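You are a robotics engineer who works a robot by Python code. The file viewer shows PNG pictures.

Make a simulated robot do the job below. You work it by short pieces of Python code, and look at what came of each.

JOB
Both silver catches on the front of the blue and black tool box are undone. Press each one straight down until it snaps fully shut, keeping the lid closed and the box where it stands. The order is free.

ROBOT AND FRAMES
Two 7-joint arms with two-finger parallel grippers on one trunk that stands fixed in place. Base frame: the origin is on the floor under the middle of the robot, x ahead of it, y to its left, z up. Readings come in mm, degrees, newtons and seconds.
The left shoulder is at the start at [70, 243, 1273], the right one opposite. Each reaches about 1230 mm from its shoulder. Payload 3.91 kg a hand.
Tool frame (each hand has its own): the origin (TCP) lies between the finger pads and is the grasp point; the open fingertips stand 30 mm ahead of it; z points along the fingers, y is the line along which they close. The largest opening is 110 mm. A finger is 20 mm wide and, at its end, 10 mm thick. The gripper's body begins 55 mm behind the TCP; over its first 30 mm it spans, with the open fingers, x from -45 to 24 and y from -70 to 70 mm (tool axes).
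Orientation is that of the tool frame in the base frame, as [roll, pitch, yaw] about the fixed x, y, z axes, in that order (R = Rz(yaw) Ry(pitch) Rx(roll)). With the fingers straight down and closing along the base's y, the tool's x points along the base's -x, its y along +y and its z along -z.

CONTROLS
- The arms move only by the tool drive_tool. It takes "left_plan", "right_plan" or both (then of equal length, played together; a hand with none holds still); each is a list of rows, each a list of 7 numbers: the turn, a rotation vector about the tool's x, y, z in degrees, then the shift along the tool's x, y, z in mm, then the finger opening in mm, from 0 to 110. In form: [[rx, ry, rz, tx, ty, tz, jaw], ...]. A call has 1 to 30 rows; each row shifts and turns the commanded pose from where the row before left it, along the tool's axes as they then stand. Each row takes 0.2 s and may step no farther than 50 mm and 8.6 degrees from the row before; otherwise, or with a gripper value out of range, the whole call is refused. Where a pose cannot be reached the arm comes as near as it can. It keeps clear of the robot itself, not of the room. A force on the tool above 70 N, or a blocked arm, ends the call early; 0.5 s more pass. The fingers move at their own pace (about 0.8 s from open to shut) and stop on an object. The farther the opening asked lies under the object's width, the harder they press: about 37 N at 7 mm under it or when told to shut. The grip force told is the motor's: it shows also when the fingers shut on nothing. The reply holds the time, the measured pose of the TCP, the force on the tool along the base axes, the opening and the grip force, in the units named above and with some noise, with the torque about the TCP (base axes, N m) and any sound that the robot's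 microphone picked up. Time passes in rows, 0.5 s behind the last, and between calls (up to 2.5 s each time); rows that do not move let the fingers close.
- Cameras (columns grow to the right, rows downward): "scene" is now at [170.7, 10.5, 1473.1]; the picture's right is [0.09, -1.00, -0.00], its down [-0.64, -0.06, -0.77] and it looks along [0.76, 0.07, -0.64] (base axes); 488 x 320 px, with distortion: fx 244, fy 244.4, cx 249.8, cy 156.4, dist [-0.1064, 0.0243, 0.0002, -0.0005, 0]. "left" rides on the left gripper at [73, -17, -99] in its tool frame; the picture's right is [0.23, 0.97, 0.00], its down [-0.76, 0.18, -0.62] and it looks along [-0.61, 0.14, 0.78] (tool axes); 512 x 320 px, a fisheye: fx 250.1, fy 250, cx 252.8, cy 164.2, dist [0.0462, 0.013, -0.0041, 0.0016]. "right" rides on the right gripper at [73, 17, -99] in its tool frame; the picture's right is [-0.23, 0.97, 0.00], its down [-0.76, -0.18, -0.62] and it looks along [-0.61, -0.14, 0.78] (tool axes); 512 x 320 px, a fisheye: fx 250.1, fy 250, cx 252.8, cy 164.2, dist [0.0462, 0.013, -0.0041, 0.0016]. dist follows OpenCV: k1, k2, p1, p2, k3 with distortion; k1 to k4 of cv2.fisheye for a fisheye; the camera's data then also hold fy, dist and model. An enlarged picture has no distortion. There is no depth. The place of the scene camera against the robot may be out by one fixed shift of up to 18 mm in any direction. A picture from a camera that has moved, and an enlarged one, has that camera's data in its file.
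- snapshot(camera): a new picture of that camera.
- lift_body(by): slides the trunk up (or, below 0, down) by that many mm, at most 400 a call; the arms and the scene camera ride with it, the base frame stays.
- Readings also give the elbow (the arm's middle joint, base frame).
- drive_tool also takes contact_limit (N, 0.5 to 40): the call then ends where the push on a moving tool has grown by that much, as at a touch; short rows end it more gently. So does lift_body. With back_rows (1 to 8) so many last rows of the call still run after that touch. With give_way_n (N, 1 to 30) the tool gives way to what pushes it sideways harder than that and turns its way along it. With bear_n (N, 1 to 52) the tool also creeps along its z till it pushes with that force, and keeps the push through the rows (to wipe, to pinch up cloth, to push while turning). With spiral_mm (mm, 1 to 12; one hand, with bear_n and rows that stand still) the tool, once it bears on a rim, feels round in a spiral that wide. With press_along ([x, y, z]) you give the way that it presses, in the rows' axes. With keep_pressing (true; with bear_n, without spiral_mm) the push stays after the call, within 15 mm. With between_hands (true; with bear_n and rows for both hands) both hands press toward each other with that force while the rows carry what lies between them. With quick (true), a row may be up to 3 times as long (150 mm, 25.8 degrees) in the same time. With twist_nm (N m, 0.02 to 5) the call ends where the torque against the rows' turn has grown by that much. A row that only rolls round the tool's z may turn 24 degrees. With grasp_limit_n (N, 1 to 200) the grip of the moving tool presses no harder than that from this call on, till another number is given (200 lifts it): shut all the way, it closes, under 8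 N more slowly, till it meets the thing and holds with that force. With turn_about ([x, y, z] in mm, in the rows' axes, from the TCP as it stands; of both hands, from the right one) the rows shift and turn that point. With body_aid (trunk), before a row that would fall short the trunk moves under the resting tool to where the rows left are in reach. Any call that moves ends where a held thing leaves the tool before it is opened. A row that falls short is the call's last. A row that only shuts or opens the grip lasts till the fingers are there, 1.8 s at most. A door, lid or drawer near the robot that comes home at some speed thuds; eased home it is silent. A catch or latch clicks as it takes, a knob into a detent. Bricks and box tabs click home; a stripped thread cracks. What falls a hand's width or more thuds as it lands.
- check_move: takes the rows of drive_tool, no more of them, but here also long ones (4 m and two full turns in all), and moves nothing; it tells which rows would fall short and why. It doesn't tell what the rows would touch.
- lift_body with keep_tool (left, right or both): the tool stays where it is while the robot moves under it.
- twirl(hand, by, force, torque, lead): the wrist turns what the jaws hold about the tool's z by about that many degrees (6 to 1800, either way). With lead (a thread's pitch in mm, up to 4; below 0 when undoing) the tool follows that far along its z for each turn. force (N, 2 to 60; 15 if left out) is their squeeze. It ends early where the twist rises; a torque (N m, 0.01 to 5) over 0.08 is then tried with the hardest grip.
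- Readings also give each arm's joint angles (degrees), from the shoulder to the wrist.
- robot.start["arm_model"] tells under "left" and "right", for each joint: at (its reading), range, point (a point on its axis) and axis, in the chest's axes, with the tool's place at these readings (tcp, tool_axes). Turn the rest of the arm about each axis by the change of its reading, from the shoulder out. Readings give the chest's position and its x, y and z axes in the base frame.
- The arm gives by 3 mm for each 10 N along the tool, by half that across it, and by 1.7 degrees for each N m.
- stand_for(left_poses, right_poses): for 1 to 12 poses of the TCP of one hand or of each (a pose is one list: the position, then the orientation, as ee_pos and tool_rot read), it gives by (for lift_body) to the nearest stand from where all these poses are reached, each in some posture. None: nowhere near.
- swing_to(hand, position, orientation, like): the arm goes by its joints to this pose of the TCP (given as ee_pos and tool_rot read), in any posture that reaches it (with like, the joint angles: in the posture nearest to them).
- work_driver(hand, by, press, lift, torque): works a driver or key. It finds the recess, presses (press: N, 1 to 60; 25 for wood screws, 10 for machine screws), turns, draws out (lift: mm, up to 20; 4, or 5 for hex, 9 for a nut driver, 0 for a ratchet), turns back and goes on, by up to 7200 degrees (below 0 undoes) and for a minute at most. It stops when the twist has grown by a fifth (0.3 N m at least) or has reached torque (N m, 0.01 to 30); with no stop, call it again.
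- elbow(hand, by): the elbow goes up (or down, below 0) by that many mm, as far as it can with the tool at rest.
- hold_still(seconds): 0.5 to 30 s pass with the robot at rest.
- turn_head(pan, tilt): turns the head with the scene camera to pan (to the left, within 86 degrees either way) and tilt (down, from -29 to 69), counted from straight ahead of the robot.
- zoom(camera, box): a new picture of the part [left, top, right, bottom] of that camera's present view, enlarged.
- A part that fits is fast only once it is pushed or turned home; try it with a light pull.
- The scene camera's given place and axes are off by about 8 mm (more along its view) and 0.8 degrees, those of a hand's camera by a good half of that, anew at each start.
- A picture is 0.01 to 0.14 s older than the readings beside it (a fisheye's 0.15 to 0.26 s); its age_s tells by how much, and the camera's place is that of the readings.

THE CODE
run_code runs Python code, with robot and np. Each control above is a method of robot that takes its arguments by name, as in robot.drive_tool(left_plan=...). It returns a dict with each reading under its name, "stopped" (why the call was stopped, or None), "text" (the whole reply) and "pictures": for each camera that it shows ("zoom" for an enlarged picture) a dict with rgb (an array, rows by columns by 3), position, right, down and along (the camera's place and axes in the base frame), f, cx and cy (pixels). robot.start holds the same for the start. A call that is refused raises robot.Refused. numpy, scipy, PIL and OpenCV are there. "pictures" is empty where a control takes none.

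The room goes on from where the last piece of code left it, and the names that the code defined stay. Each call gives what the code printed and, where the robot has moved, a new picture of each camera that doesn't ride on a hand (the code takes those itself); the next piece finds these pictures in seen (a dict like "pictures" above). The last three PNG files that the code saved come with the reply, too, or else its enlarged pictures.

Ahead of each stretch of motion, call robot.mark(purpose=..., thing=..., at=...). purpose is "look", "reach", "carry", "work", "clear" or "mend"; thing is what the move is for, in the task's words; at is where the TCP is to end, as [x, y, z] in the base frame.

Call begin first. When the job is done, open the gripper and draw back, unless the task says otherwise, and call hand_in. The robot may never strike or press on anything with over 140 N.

Request:
begin()

```text
The code runs in /workdir/runs/start0.
clock: 0.0
left_ee_pos: [775.3, 427.1, 1228.6]
left_tool_rot: [-180.0, -0.1, -180.0]
left_ft_force: [0.4, -0.1, 0.5]
left_wrist_torque: [-0.05, -0.03, -0.01]
left_gripper_width: 110.2
left_grasp_force: 0.0
left_joint angles: [84.3, 59.7, -65.6, 99.0, 89.8, -109.4, 38.7]
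left_elbow: [373.3, 693.5, 1259.1]
right_ee_pos: [747.9, -347.3, 1215.6]
right_tool_rot: [-179.9, -0.1, 179.9]
right_ft_force: [-0.5, -0.2, 0.1]
right_wrist_torque: [-0.01, 0.01, 0.01]
right_gripper_width: 110.0
right_grasp_force: 0.1
right_joint angles: [78.2, 55.3, -58.8, 105.8, -91.2, 112.2, -131.6]
right_elbow: [400.3, -669.2, 1224.3]
trunk travel left (down, up): [-718.0, 222.0]
chest position: [12.5, -0.0, 1271.8]
chest axes: [[1.0, 0.0, -0.0094], [0.0, 1.0, -0.0004], [0.0094, 0.0004, 1.0]]
head pan, tilt: [5.3, 39.6]
at 0 s; pictures: scene
```

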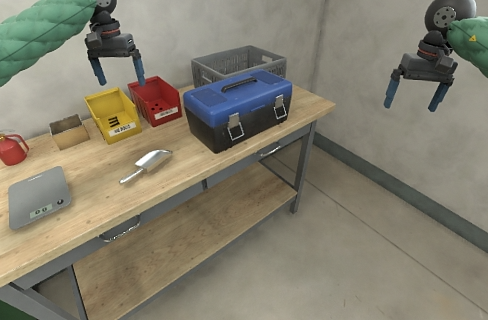

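```python
import cv2
from PIL import Image
print(robot.start.keys())
p=robot.start['pictures']['scene']
print({k:v for k,v in p.items() if k!='rgb'})
z1=robot.zoom(camera='scene',box=[170,50,310,165])['pictures']['zoom']
print({k:v for k,v in z1.items() if k!='rgb'}, z1['rgb'].shape)
z2=robot.zoom(camera='scene',box=[215,85,300,150])['pictures']['zoom']
print({k:v for k,v in z2.items() if k!='rgb'})
print(robot.start['arm_model'])
```

```text
dict_keys(['stopped', 'text', 'clock', 'left_ee_pos', 'left_tool_rot', 'left_ft_force', 'left_wrist_torque', 'left_gripper_width', 'left_grasp_force', 'left_joint angles', 'left_elbow', 'right_ee_pos', 'right_tool_rot', 'right_ft_force', 'right_wrist_torque', 'right_gripper_width', 'right_grasp_force', 'right_joint angles', 'right_elbow', 'trunk travel left (down, up)', 'chest position', 'chest axes', 'head pan, tilt', 'pictures', 'arm_model'])
{'position': array([ 170.7,   10.5, 1473.1]), 'right': array([ 9.290e-02, -9.957e-01, -5.000e-04]), 'down': array([-0.6412, -0.0595, -0.7651]), 'along': array([ 0.7617,  0.0714, -0.644 ]), 'f': 244.0, 'cx': 249.8, 'cy': 156.4, 'fy': 244.4, 'dist': array([-0.1064,  0.0243,  0.0002, -0.0005,  0.    ]), 'model': 'radial', 'age_s': 0.055}
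{'position': array([ 170.7,   10.5, 1473.1]), 'right': array([ 9.290e-02, -9.957e-01, -5.000e-04]), 'down': array([-0.6412, -0.0595, -0.7651]), 'along': array([ 0.7617,  0.0714, -0.644 ]), 'f': 662.1, 'cx': 271.6, 'cy': 297.4, 'age_s': 0.055} (321, 488, 3)
{'position': array([ 170.7,   10.5, 1473.1]), 'right': array([ 9.290e-02, -9.957e-01, -5.000e-04]), 'down': array([-0.6412, -0.0595, -0.7651]), 'along': array([ 0.7617,  0.0714, -0.644 ]), 'f': 1187.5, 'cx': 205.5, 'cy': 351.9, 'age_s': 0.055}
{'left': {'at': [84.34, 59.65, -65.57, 98.96, 89.83, -109.39, 38.66], 'range': [[-66.0, 170.0], [-23.0, 147.0], [-147.0, 147.0], [2.0, 144.0], [-164.0, 164.0], [-115.0, 115.0], [-172.0, 172.0]], 'point': [[58.1, 155.4, 1.4], [58.1, 242.0, 1.4], [139.7, 382.0, -5.9], [360.7, 691.6, -10.2], [500.6, 626.5, 45.2], [748.8, 426.6, 162.1], [749.8, 426.6, 107.1]], 'axis': [[0.0, -1.0, -0.0004], [0.0894, -0.0004, 0.996], [-0.5032, -0.863, 0.0448], [0.2741, -0.2086, -0.9388], [-0.7311, 0.589, -0.3444], [-0.624, -0.7814, -0.0117], [-0.0175, -0.0009, 0.9998]], 'slides': [False, False, False, False, False, False, False], 'tcp': [752.2, 426.8, -27.9], 'tool_axes': [[-0.9998, -0.0008, -0.0175], [-0.0008, 1.0, 0.0009], [0.0175, 0.0009, -0.9998]]}, 'right': {'at': [78.24, 55.31, -58.79, 105.84, -91.16, 112.16, -131.58], 'range': [[-66.0, 170.0], [-23.0, 147.0], [-147.0, 147.0], [2.0, 144.0], [-164.0, 164.0], [-115.0, 115.0], [-172.0, 172.0]], 'point': [[58.1, -156.4, 1.2], [58.1, -243.0, 1.2], [148.6, -376.4, -16.8], [389.3, -669.6, -45.1], [514.4, -583.4, 16.6], [720.9, -348.3, 148.2], [721.9, -348.3, 93.2]], 'axis': [[0.0, -1.0, -0.0004], [-0.1947, 0.0004, -0.9809], [0.5582, -0.8222, -0.1111], [-0.2513, -0.2952, 0.9218], [0.6083, 0.6926, 0.3877], [-0.7476, 0.664, -0.0131], [0.0174, -0.0001, -0.9998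]], 'slides': [False, False, False, False, False, False, False], 'tcp': [724.2, -348.3, -41.7], 'tool_axes': [[-0.9998, 0.0005, -0.0174], [0.0005, 1.0, -0.0001], [0.0174, -0.0001, -0.9998]]}}
at 0 s; pictures: 002_zoom.png, 003_zoom.png
```

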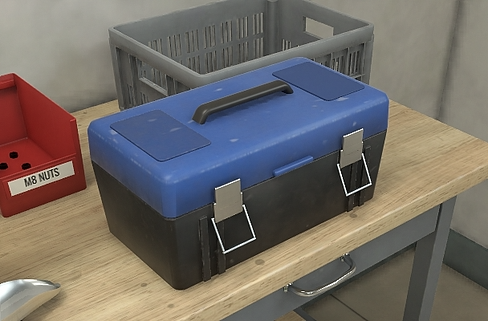

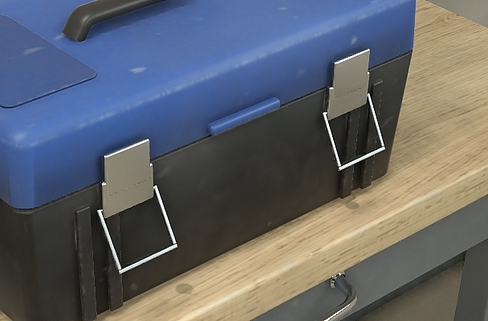

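```python
def save(p,name,s=2):
    Image.fromarray(p['rgb']).resize((p['rgb'].shape[1]*s,p['rgb'].shape[0]*s),Image.LANCZOS).save(name)
za=robot.zoom(camera='scene',box=[214,108,262,146])['pictures']['zoom']
zb=robot.zoom(camera='scene',box=[258,88,306,126])['pictures']['zoom']
l0=robot.snapshot(camera='left')['pictures']['left']
r0=robot.snapshot(camera='right')['pictures']['right']
save(za,'za.png');save(zb,'zb.png')
Image.fromarray(np.vstack([l0['rgb'],r0['rgb']])).resize((1024,1280),Image.LANCZOS).save('h.png')
for q in (za,zb,l0,r0): print({k:v for k,v in q.items() if k!='rgb'})
```

```text
{'position': array([ 170.7,   10.5, 1473.1]), 'right': array([ 9.290e-02, -9.957e-01, -5.000e-04]), 'down': array([-0.6412, -0.0595, -0.7651]), 'along': array([ 0.7617,  0.0714, -0.644 ]), 'f': 2047.7, 'cx': 343.7, 'cy': 407.9, 'age_s': 0.055}
{'position': array([ 170.7,   10.5, 1473.1]), 'right': array([ 9.290e-02, -9.957e-01, -5.000e-04]), 'down': array([-0.6412, -0.0595, -0.7651]), 'along': array([ 0.7617,  0.0714, -0.644 ]), 'f': 2013.3, 'cx': -25.2, 'cy': 571.9, 'age_s': 0.055}
{'position': array([ 702.5,  408.3, 1326.3]), 'right': array([-0.2293,  0.9734,  0.0013]), 'down': array([0.7615, 0.1785, 0.6231]), 'along': array([ 0.6063,  0.1439, -0.7822]), 'f': 250.1, 'cx': 252.8, 'cy': 164.2, 'fy': 250.0, 'dist': array([ 0.0462,  0.013 , -0.0041,  0.0016]), 'model': 'fisheye', 'age_s': 0.19}
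{'position': array([ 673.5, -330.8, 1315.2]), 'right': array([ 2.270e-01,  9.739e-01, -7.000e-04]), 'down': array([ 0.7619, -0.1772,  0.623 ]), 'along': array([ 0.6066, -0.1419, -0.7822]), 'f': 250.1, 'cx': 252.8, 'cy': 164.2, 'fy': 250.0, 'dist': array([ 0.0462,  0.013 , -0.0041,  0.0016]), 'model': 'fisheye', 'age_s': 0.201}
at 0 s; pictures: za.png, zb.png, h.png
```

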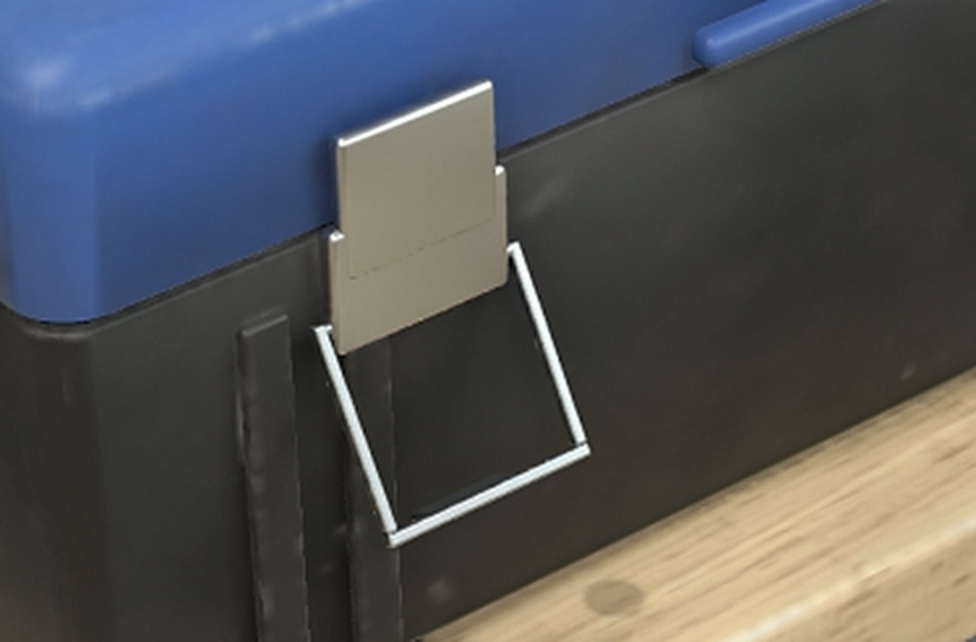

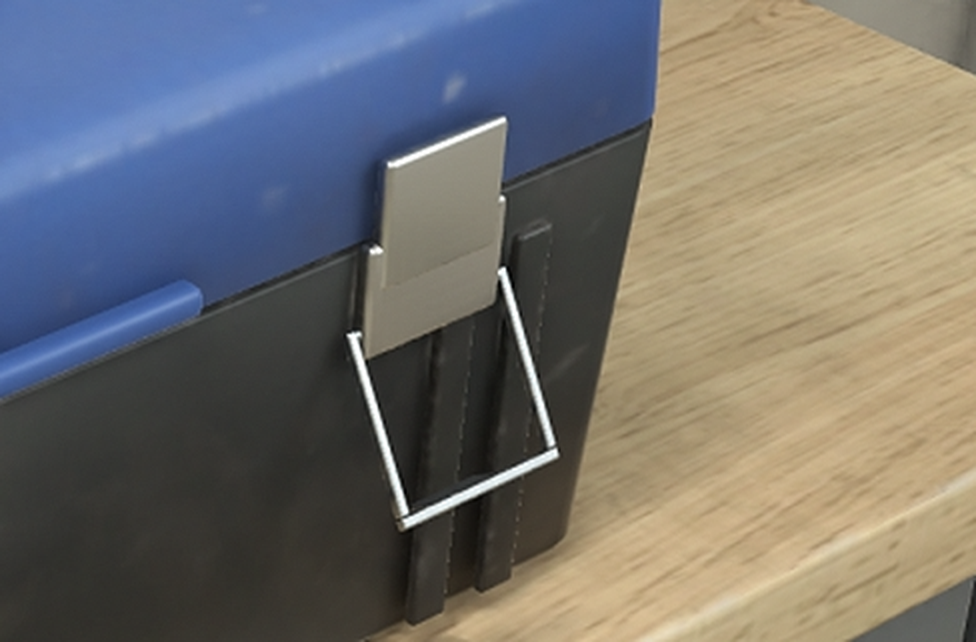

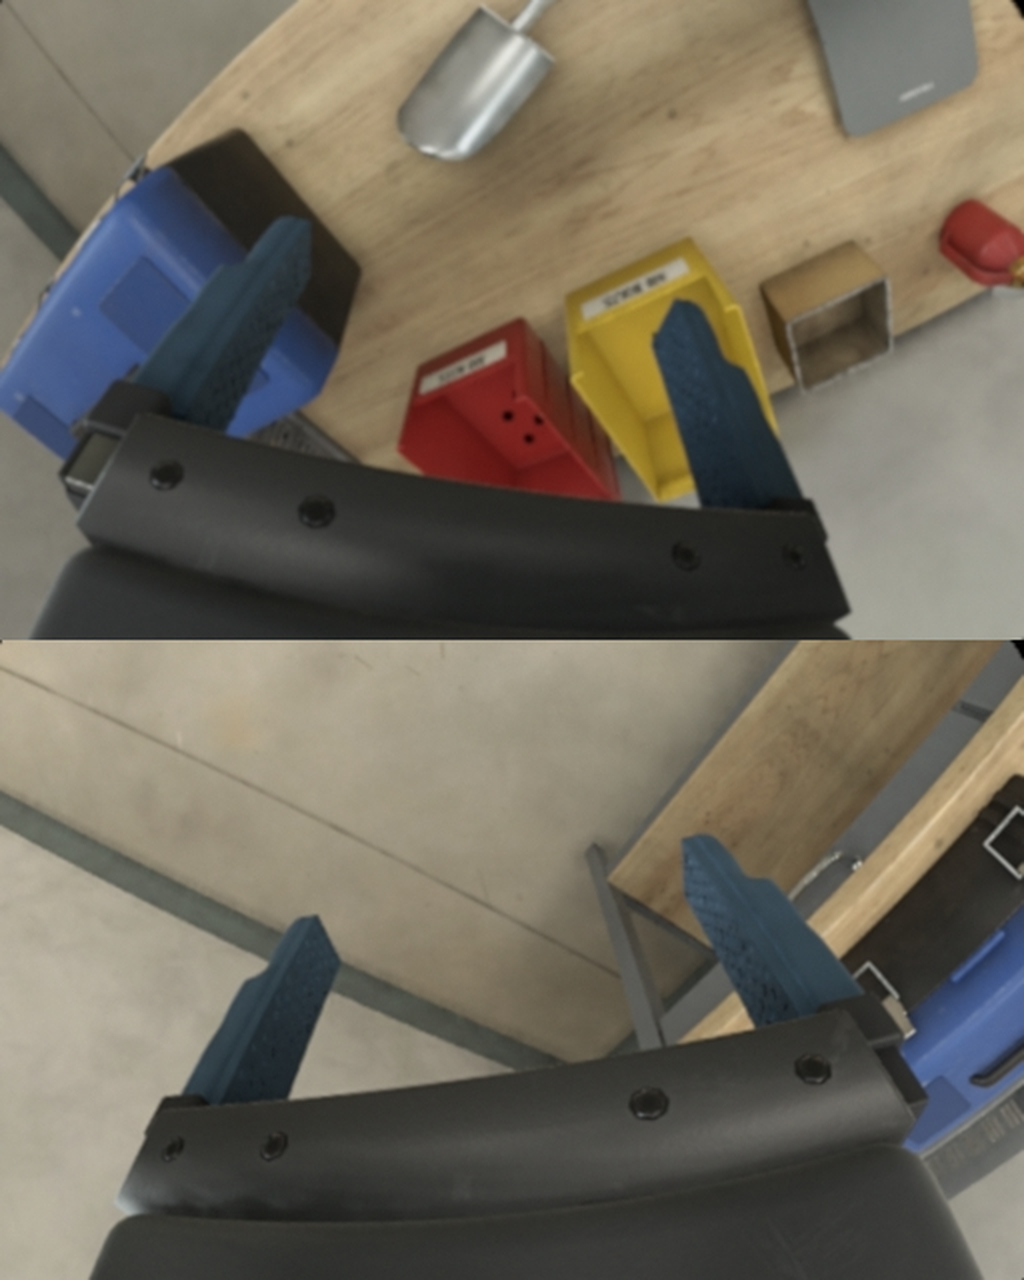

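```python
ra=robot.zoom(camera='right',box=[462,60,512,130])['pictures']['zoom']
rb=robot.zoom(camera='right',box=[405,145,485,210])['pictures']['zoom']
la=robot.zoom(camera='left',box=[0,60,120,175])['pictures']['zoom']
save(ra,'ra.png');save(rb,'rb.png');save(la,'la.png')
for q in (ra,rb,la): print({k:v for k,v in q.items() if k!='rgb'},q['rgb'].shape)
```

```text
{'position': array([ 673.5, -330.8, 1315.2]), 'right': array([ 2.270e-01,  9.739e-01, -7.000e-04]), 'down': array([ 0.7619, -0.1772,  0.623 ]), 'along': array([ 0.6066, -0.1419, -0.7822]), 'f': 907.6, 'cx': -956.8, 'cy': 629.2, 'age_s': 0.201} (512, 512, 3)
{'position': array([ 673.5, -330.8, 1315.2]), 'right': array([ 2.270e-01,  9.739e-01, -7.000e-04]), 'down': array([ 0.7619, -0.1772,  0.623 ]), 'along': array([ 0.6066, -0.1419, -0.7822]), 'f': 900.5, 'cx': -614.1, 'cy': 190.7, 'age_s': 0.201} (512, 512, 3)
{'position': array([ 702.5,  408.3, 1326.3]), 'right': array([-0.2293,  0.9734,  0.0013]), 'down': array([0.7615, 0.1785, 0.6231]), 'along': array([ 0.6063,  0.1439, -0.7822]), 'f': 531.4, 'cx': 818.9, 'cy': 408.5, 'age_s': 0.19} (512, 512, 3)
at 0 s; pictures: ra.png, rb.png, la.png
```

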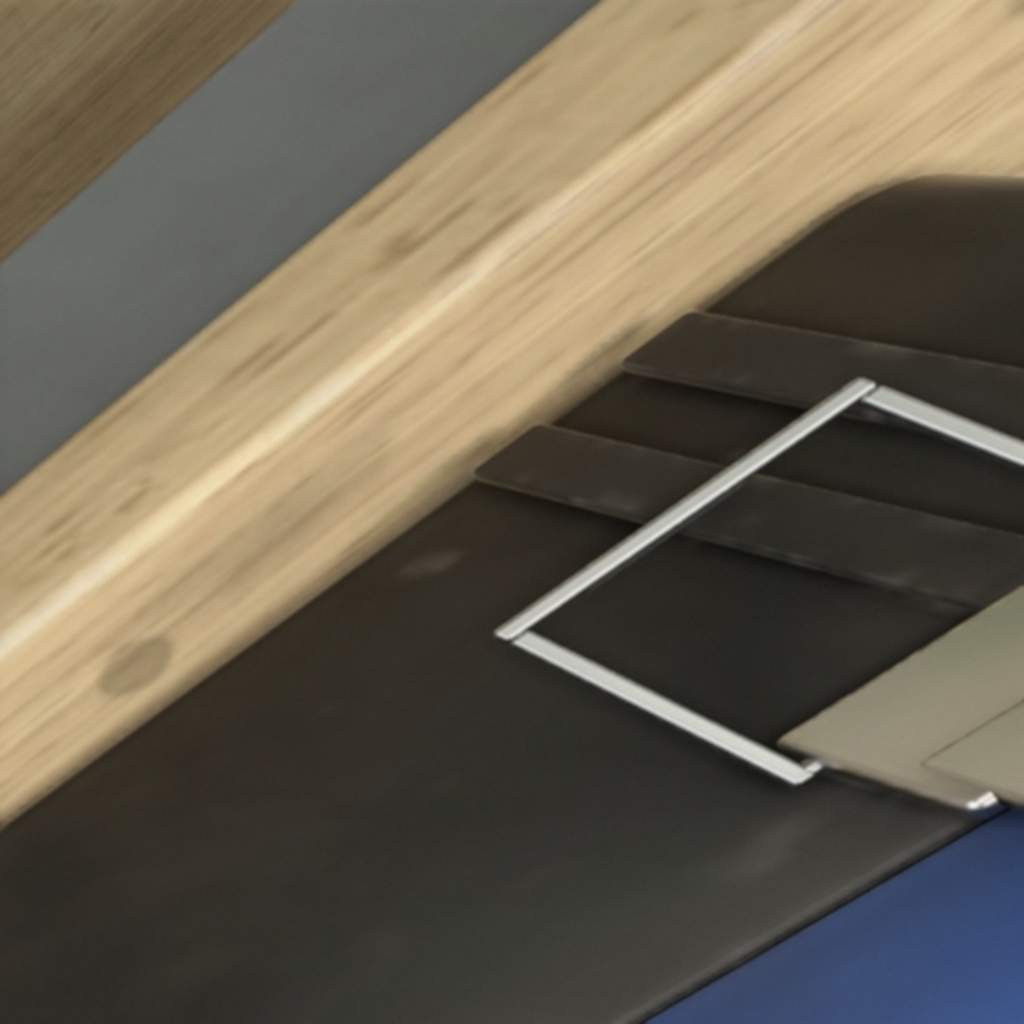

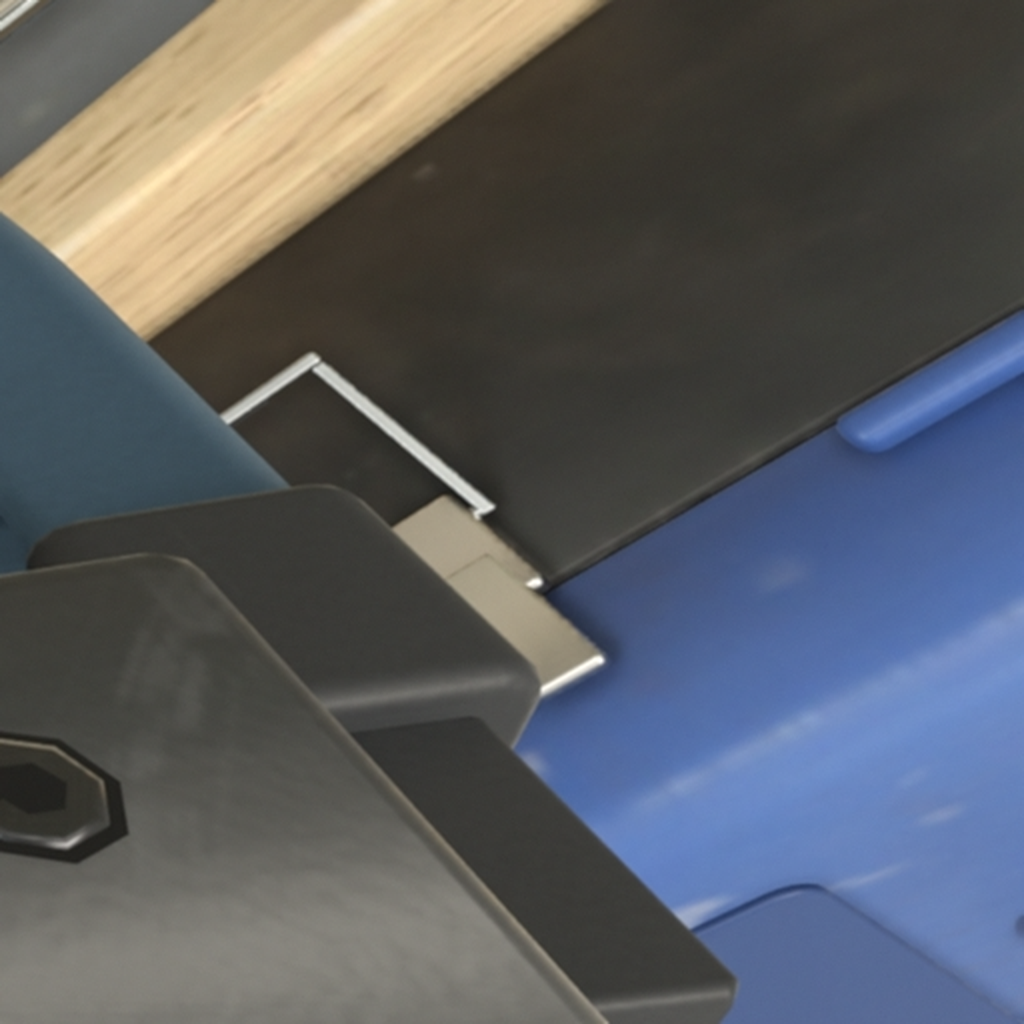

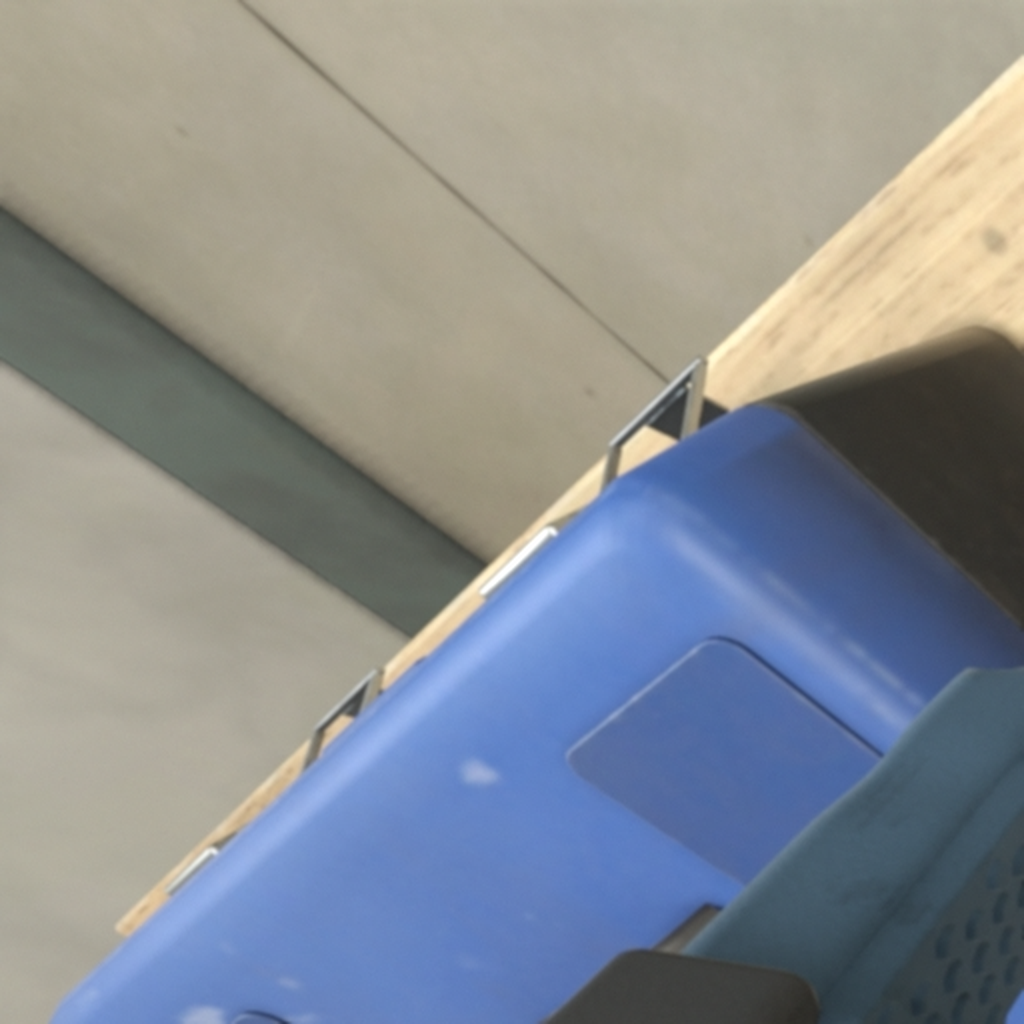

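```python
np.set_printoptions(precision=1,suppress=True)
def ray(p,u,v,s=2):
    u=(u+.5)/s-.5; v=(v+.5)/s-.5
    d=p['along']+p['right']*(u-p['cx'])/p['f']+p['down']*(v-p['cy'])/p['f']
    return np.array(p['position'],float),d/np.linalg.norm(d)
def tri(obs):
    A=np.zeros((3,3));b=np.zeros(3);rs=[ray(*o) for o in obs]
    for o,d in rs:
        M=np.eye(3)-np.outer(d,d);A+=M;b+=M@o
    X=np.linalg.solve(A,b)
    return X,np.array([np.linalg.norm(np.cross(X-o,d)) for o,d in rs])
O={
'A_bl':[(za,393,541),(ra,868,383),(la,702,360)],
'A_br':[(za,587,449),(ra,500,635),(la,612,445)],
'A_pr':[(za,514,246),(ra,803,778)],
'A_lpr':[(za,507,283),(ra,778,742)],
'A_tl':[(za,340,142),(la,553,530)],
'A_tr':[(za,490,83),(la,484,595)],
'B_bl':[(zb,402,525),(rb,314,357),(la,378,672)],
'B_br':[(zb,557,453),(la,318,730)],
'B_pl':[(zb,353,336),(rb,490,510)],
'B_lpl':[(zb,368,358),(rb,445,495)],
'B_tl':[(zb,387,165),(rb,603,658),(la,215,850)],
'B_tr':[(zb,505,118),(la,170,893)],
}
P={}
for k,o in O.items():
    P[k],e=tri(o);print(k,P[k],e)
    if len(o)==3: print('    hands only',*tri(o[1:]))
```

```text
A_bl [865.5 137.2 961.4] [3.5 0.8 3.8]
    hands only [866.2 136.2 963.4] [2. 2.]
A_br [903.   99.5 961.5] [3.7 0.2 3.8]
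    hands only [903.6  98.2 963.5] [1.8 1.8]
A_pr [ 918.5  118.6 1000.6] [1.7 1.7]
A_lpr [915.  119.9 993.3] [1.7 1.7]
A_tl [ 886.4  146.8 1045.3] [3.3 3.3]
A_tr [ 912.9  119.8 1045.1] [3.3 3.3]
B_bl [1024.2  -21.5  961.8] [4.3 1.6 2.9]
    hands only [1024.6  -22.7  964.1] [0.3 0.3]
B_br [1060.3  -59.   961.6] [3.1 3.1]
B_pl [1042.8   -4.5 1000.8] [2.8 2.8]
B_lpl [1044.2   -8.6  993.7] [2.3 2.3]
B_tl [1043.4  -11.3 1046.2] [3.6 2.1 1.8]
    hands only [1043.8  -12.  1048. ] [0.3 0.3]
B_tr [1069.4  -38.5 1045.6] [2.5 2.5]
at 0 s; pictures: none, as the robot has not moved
```

```python
la2=robot.zoom(camera='left',box=[52,70,86,100])['pictures']['zoom']
save(la2,'la2.png')
def enh(p,name,g=3,s=2):
    a=np.clip(p['rgb'].astype(float)*g-40,0,255).astype(np.uint8)
    Image.fromarray(a).resize((a.shape[1]*s,a.shape[0]*s),Image.LANCZOS).save(name)
enh(za,'e1.png',4);enh(ra,'e2.png',4)
```

```text
at 0 s; pictures: la2.png, e1.png, e2.png
```

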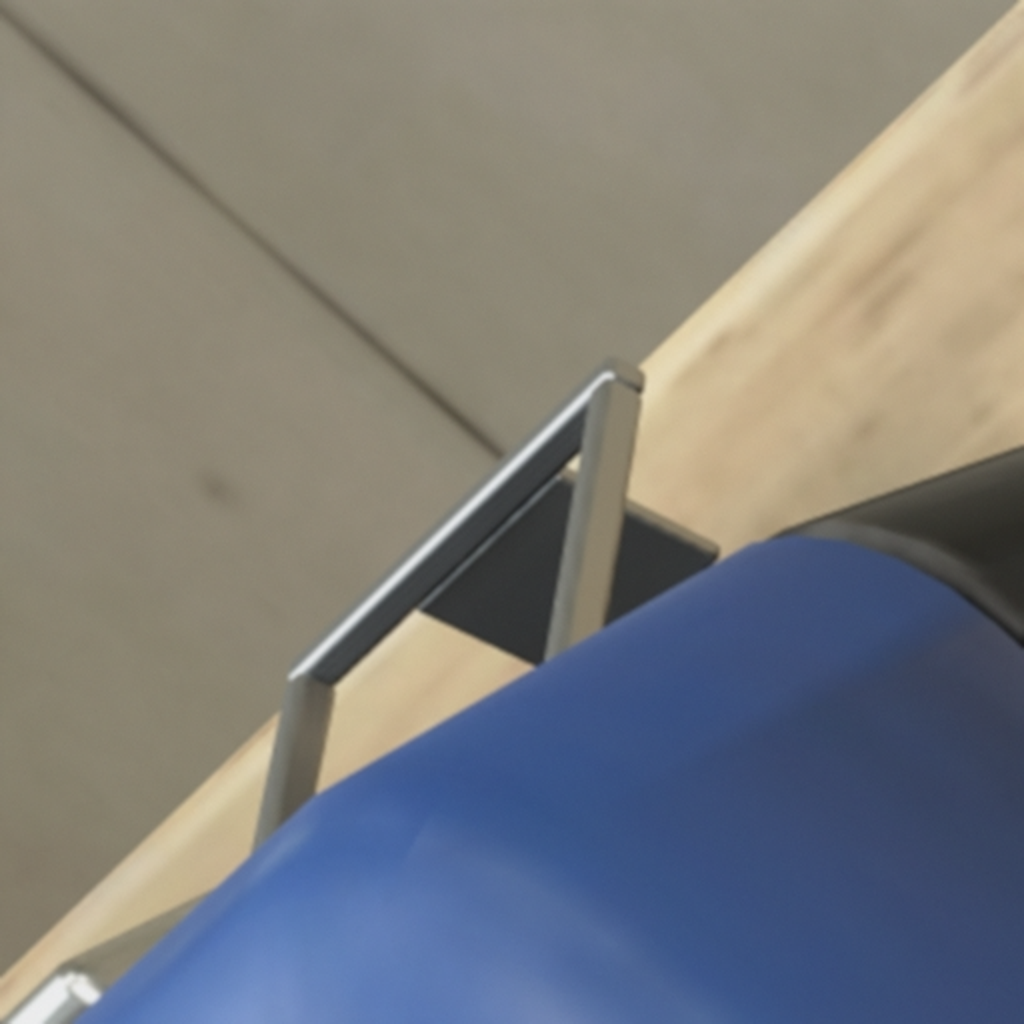

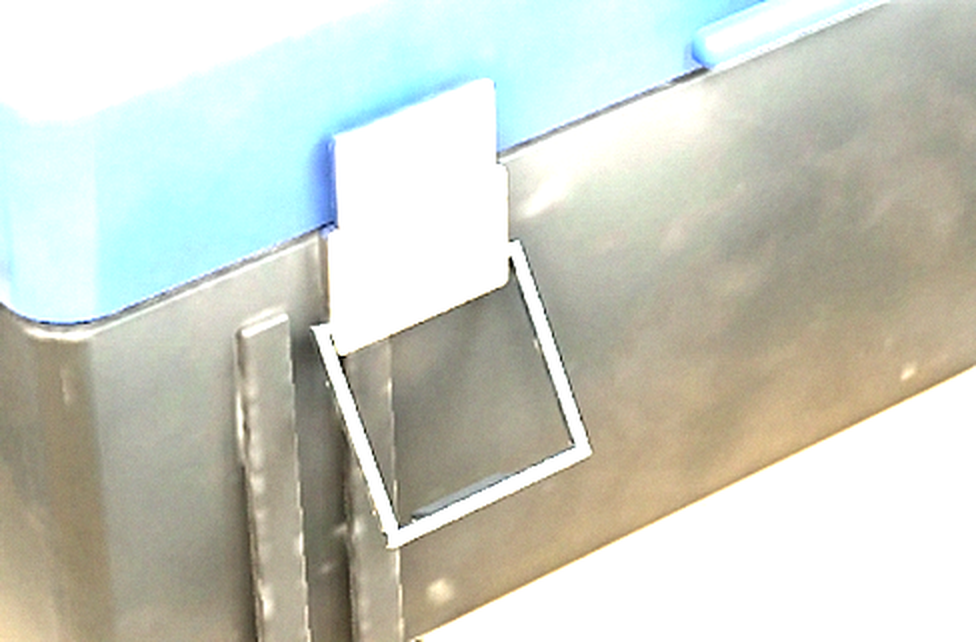

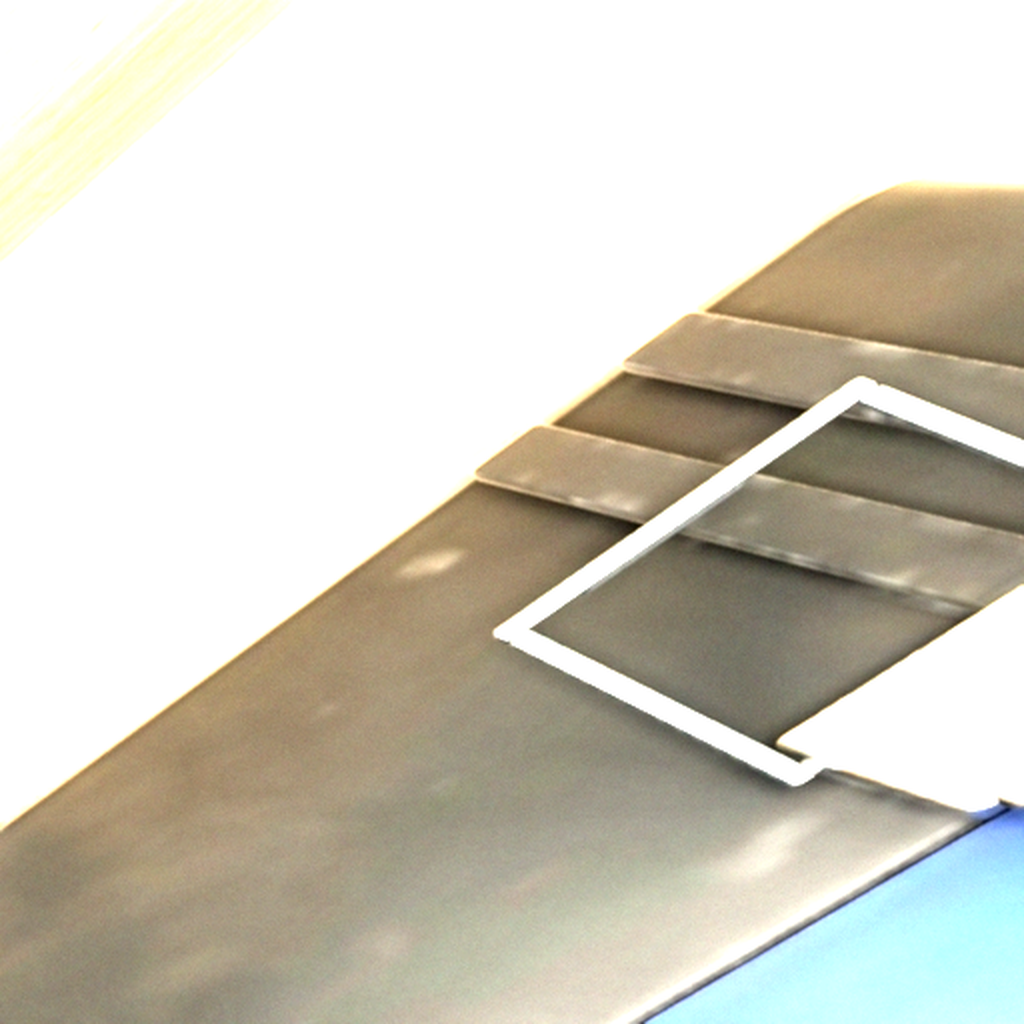

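```python
t=np.array([1,-1,0])/2**.5; n=np.array([-1,-1,0])/2**.5; up=np.array([0,0,1.])
def loc(X): return np.array([X@t,X@n,X[2]])
for k in P: print(k,loc(P[k]))
def onplane(p,u,v,nn,c,s=2):
    o,d=ray(p,u,v,s); return o+d*(c-o@nn)/(d@nn)
# left view, self-consistent
bl=onplane(la2,618,375,up,963.4);br=onplane(la2,305,675,up,963.4)
print('bar',loc(bl),loc(br))
tc=(bl+br)@t/2
for w in (12,14,16,18):
    print(w,[loc(onplane(la2,u,v,t,tc+s*w)) for u,v,s in [(565,473,-1),(418,608,1),(718,550,-1)]])
# bench spot, ribs
for k,o in {'spot':[(za,613,598),(ra,136,666)],'scuff':[(za,438,590),(ra,430,563)],'lowplate top r':[(za,501,169),(ra,985,802)],'B lowplate top l':[(zb,374,250),(rb,536,582)],'lid tab':[(zb,190,295),(rb,860,433)],'lid scuff':[(zb,272,198),(rb,782,575)]}.items():
    X,e=tri(o);print(k,loc(X),e)
zc=robot.zoom(camera='scene',box=[178,62,298,158])['pictures']['zoom'];save(zc,'zc.png',3)
rc=robot.zoom(camera='right',box=[440,150,512,260])['pictures']['zoom'];save(rc,'rc.png')
lb=robot.zoom(camera='left',box=[6,132,40,172])['pictures']['zoom'];save(lb,'lb.png')
```

```text
A_bl [ 515.  -709.   961.4]
A_br [ 568.1 -708.9  961.5]
A_pr [ 565.6 -733.4 1000.6]
A_lpr [ 562.2 -731.8  993.3]
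A_tl [ 522.9 -730.6 1045.3]
A_tr [ 560.8 -730.2 1045.1]
B_bl [ 739.5 -709.   961.8]
B_br [ 791.5 -708.   961.6]
B_pl [ 740.5 -734.2 1000.8]
B_lpl [ 744.4 -732.3  993.7]
B_tl [ 745.8 -729.8 1046.2]
B_tr [ 783.4 -728.9 1045.6]
bar [ 518.6 -709.8  963.4] [ 570.7 -709.4  963.4]
12 [array([ 532.6, -711.7,  961.8]), array([ 556.6, -711.3,  961.9]), array([ 532.6, -722.1,  955.9])]
14 [array([ 530.6, -712.2,  964.1]), array([ 558.6, -710.9,  959.8]), array([ 530.6, -722.5,  958.2])]
16 [array([ 528.6, -712.6,  966.3]), array([ 560.6, -710.5,  957.7]), array([ 528.6, -722.9,  960.5])]
18 [array([ 526.6, -713.1,  968.6]), array([ 562.6, -710. ,  955.6]), array([ 526.6, -723.3,  962.8])]
spot [ 589.5 -731.   895.1] [1.3 1.3]
scuff [ 548.7 -743.8  909.2] [1. 1.]
lowplate top r [ 561.  -730.7 1022.7] [1.7 1.7]
B lowplate top l [ 744.8 -733.2 1022. ] [2.4 2.4]
lid tab [ 686.1 -733.7 1029.3] [1.7 1.7]
lid scuff [ 714.  -737.2 1044. ] [2.5 2.5]
at 0 s; pictures: zc.png, rc.png, lb.png
```

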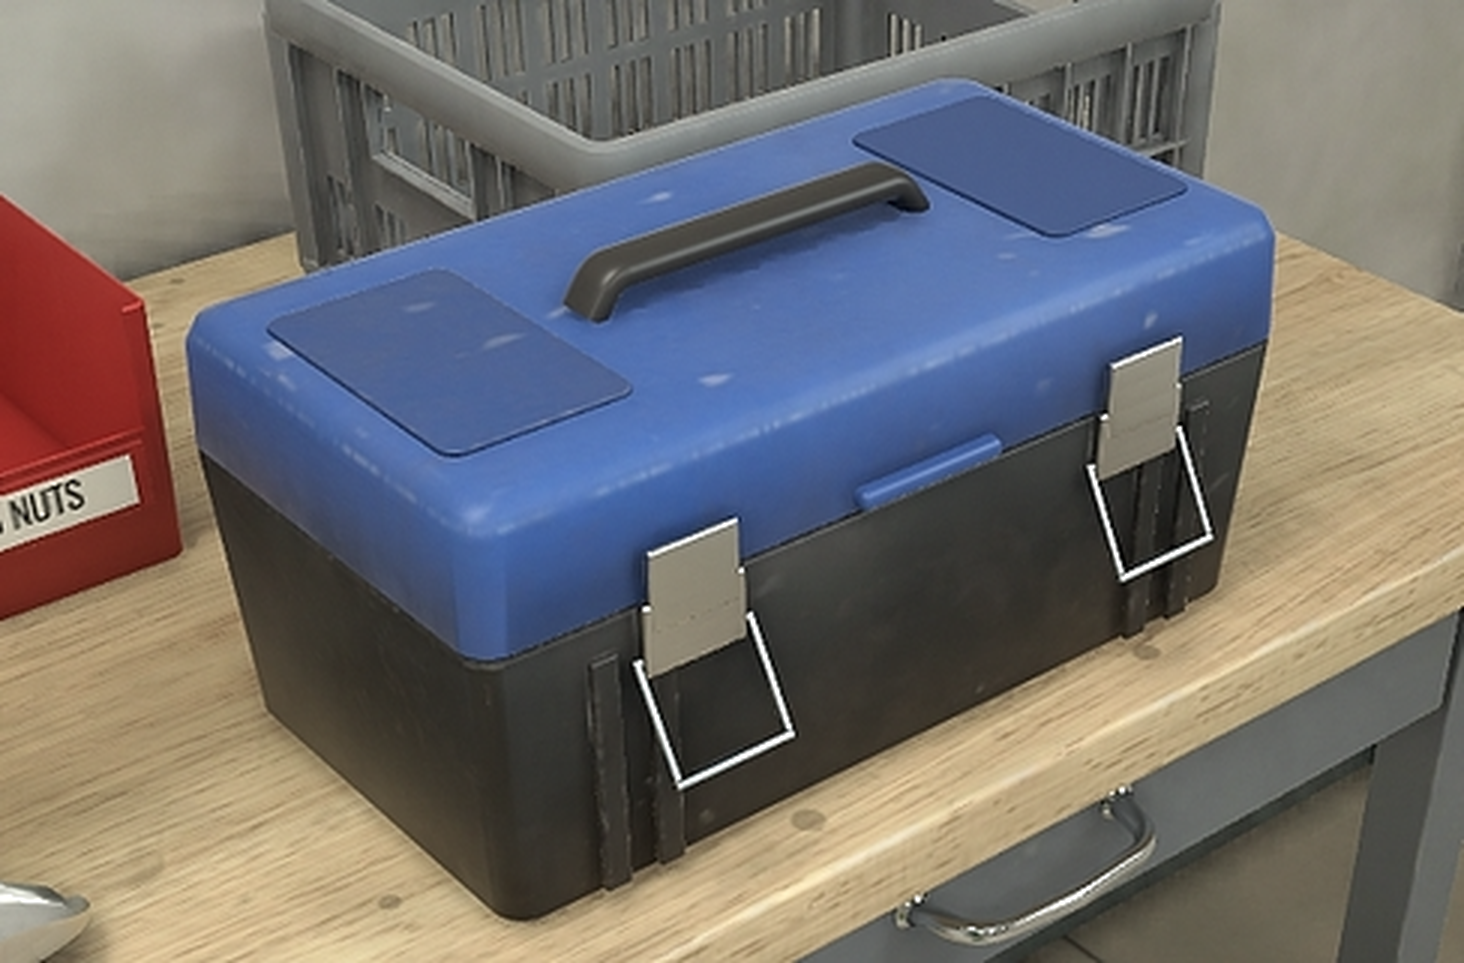

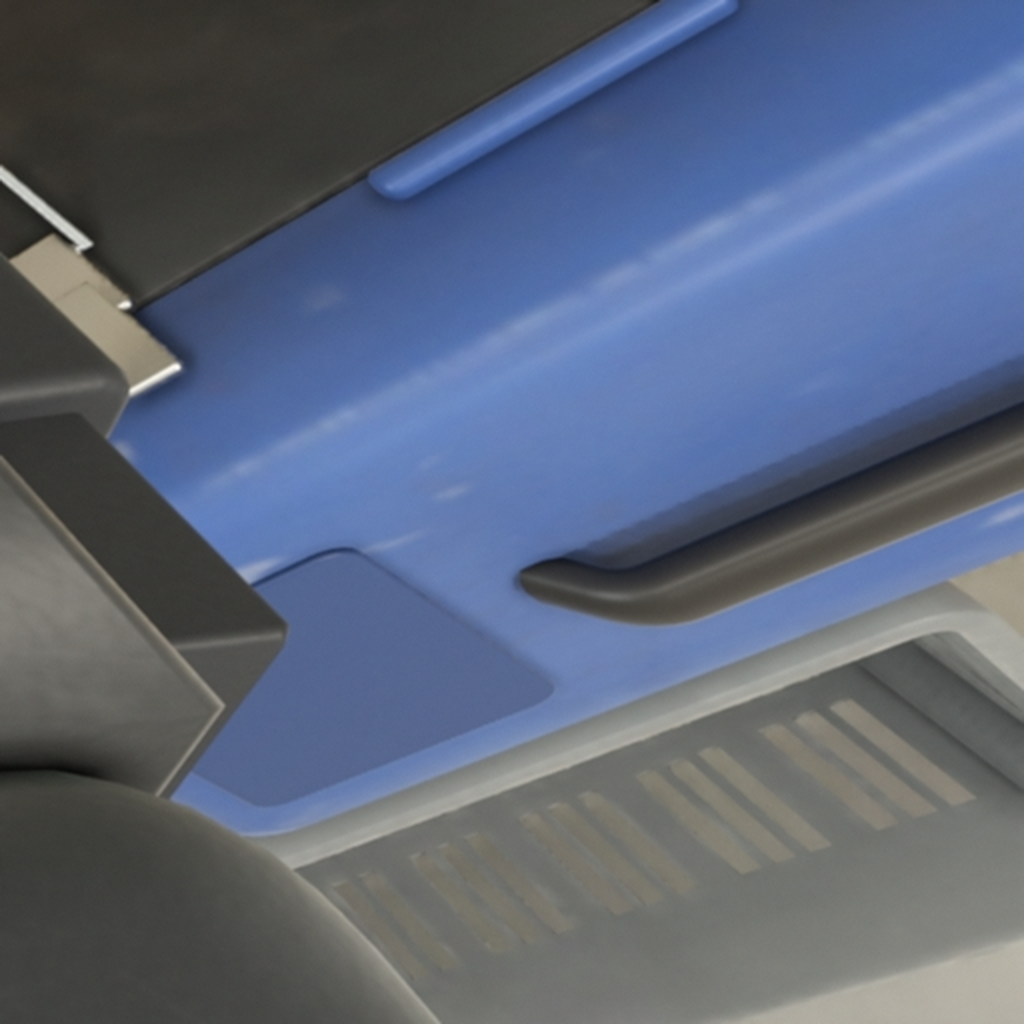

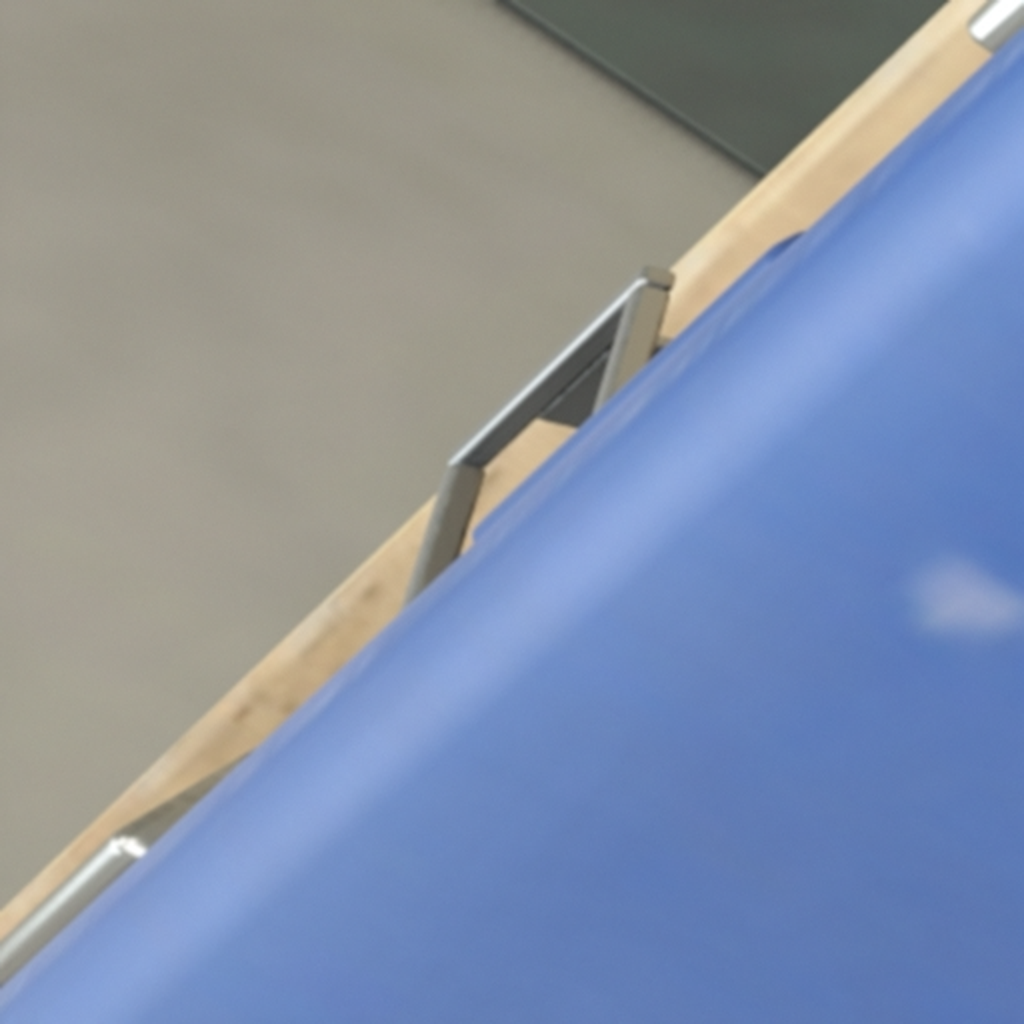

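```python
from scipy.spatial.transform import Rotation as Rot, Slerp
def glob(tt,nn,z): return t*tt+n*nn+up*z
def Rof(r,h='right'): return Rot.from_euler('xyz',r[h+'_tool_rot'],degrees=True)
phi=np.radians(35)
zt=-n*np.sin(phi)-up*np.cos(phi); xt=n*np.cos(phi)-up*np.sin(phi); yt=np.cross(zt,xt)
RW=Rot.from_matrix(np.c_[xt,yt,zt]); eul=RW.as_euler('xyz',degrees=True);print(eul)
EDGE=np.array([-10,0,30.])
def tcp_for(tt,nn,z): return glob(tt,nn,z)-RW.apply(EDGE)
def edge_of(r): return loc(np.array(r['right_ee_pos'])+Rof(r).apply(EDGE))
def rows_from(p0,R0,poses):
    rows=[];p=np.array(p0,float);R=R0
    for q,Q,j in poses:
        rows.append([*map(float,(R.inv()*Q).as_rotvec(degrees=True)),*map(float,R.inv().apply(q-p)),float(j)]);p,R=q,Q
    return rows
def bez(pts,s):
    pts=[np.array(p,float) for p in pts]
    while len(pts)>1: pts=[a*(1-s)+b*s for a,b in zip(pts,pts[1:])]
    return pts[0]
def flow(r,pts,R1,jaw,N):
    p0=np.array(r['right_ee_pos']);R0=Rof(r);sl=Slerp([0,1],Rot.concatenate([R0,R1]))
    S=[(1-np.cos(np.pi*(i+1)/N))/2 for i in range(N)]
    return rows_from(p0,R0,[(bez([p0]+pts,s),sl(min(s,1)),jaw) for s in S])
NP=-733.5; ZP=1001.5; tB=766; tA=542
hov=tcp_for(tB,NP+20,1022)
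rows=flow(robot.start,[hov+up*110+n*40,hov],RW,42,18)
print(hov,np.abs(np.array(rows)).max(0),max(np.linalg.norm(x[3:6]) for x in rows))
print(robot.check_move(right_plan=rows)['text'])
print(robot.stand_for(right_poses=[[*map(float,tcp_for(a,NP+b,z)),*map(float,eul)] for a in (tA,tB) for b,z in ((20,1022),(2,950))])['text'])
f1=robot.zoom(camera='right',box=[128,125,188,185])['pictures']['zoom']
f2=robot.zoom(camera='right',box=[325,85,385,145])['pictures']['zoom']
f3=robot.zoom(camera='scene',box=[370,30,470,120])['pictures']['zoom']
save(f1,'f1.png');save(f2,'f2.png');save(f3,'f3.png')
```

```text
[-180.   35. -135.]
[1028.2  -55.1 1040.8] [ 1.2  2.9  3.8 32.6 25.9 24.5 42. ] 44.523500863701436
right hand would fall short: row 14, 15, 16, 17 (row 14: joint 7 at its end (1 is at the shoulder); short by 4.0 mm and 1.0 degrees; another posture of the arm reaches the last pose; with body_aid the robot looks for a place from which the rows are in reach)
by: 0.0
at 0 s; pictures: scene, f1.png, f2.png, f3.png
```

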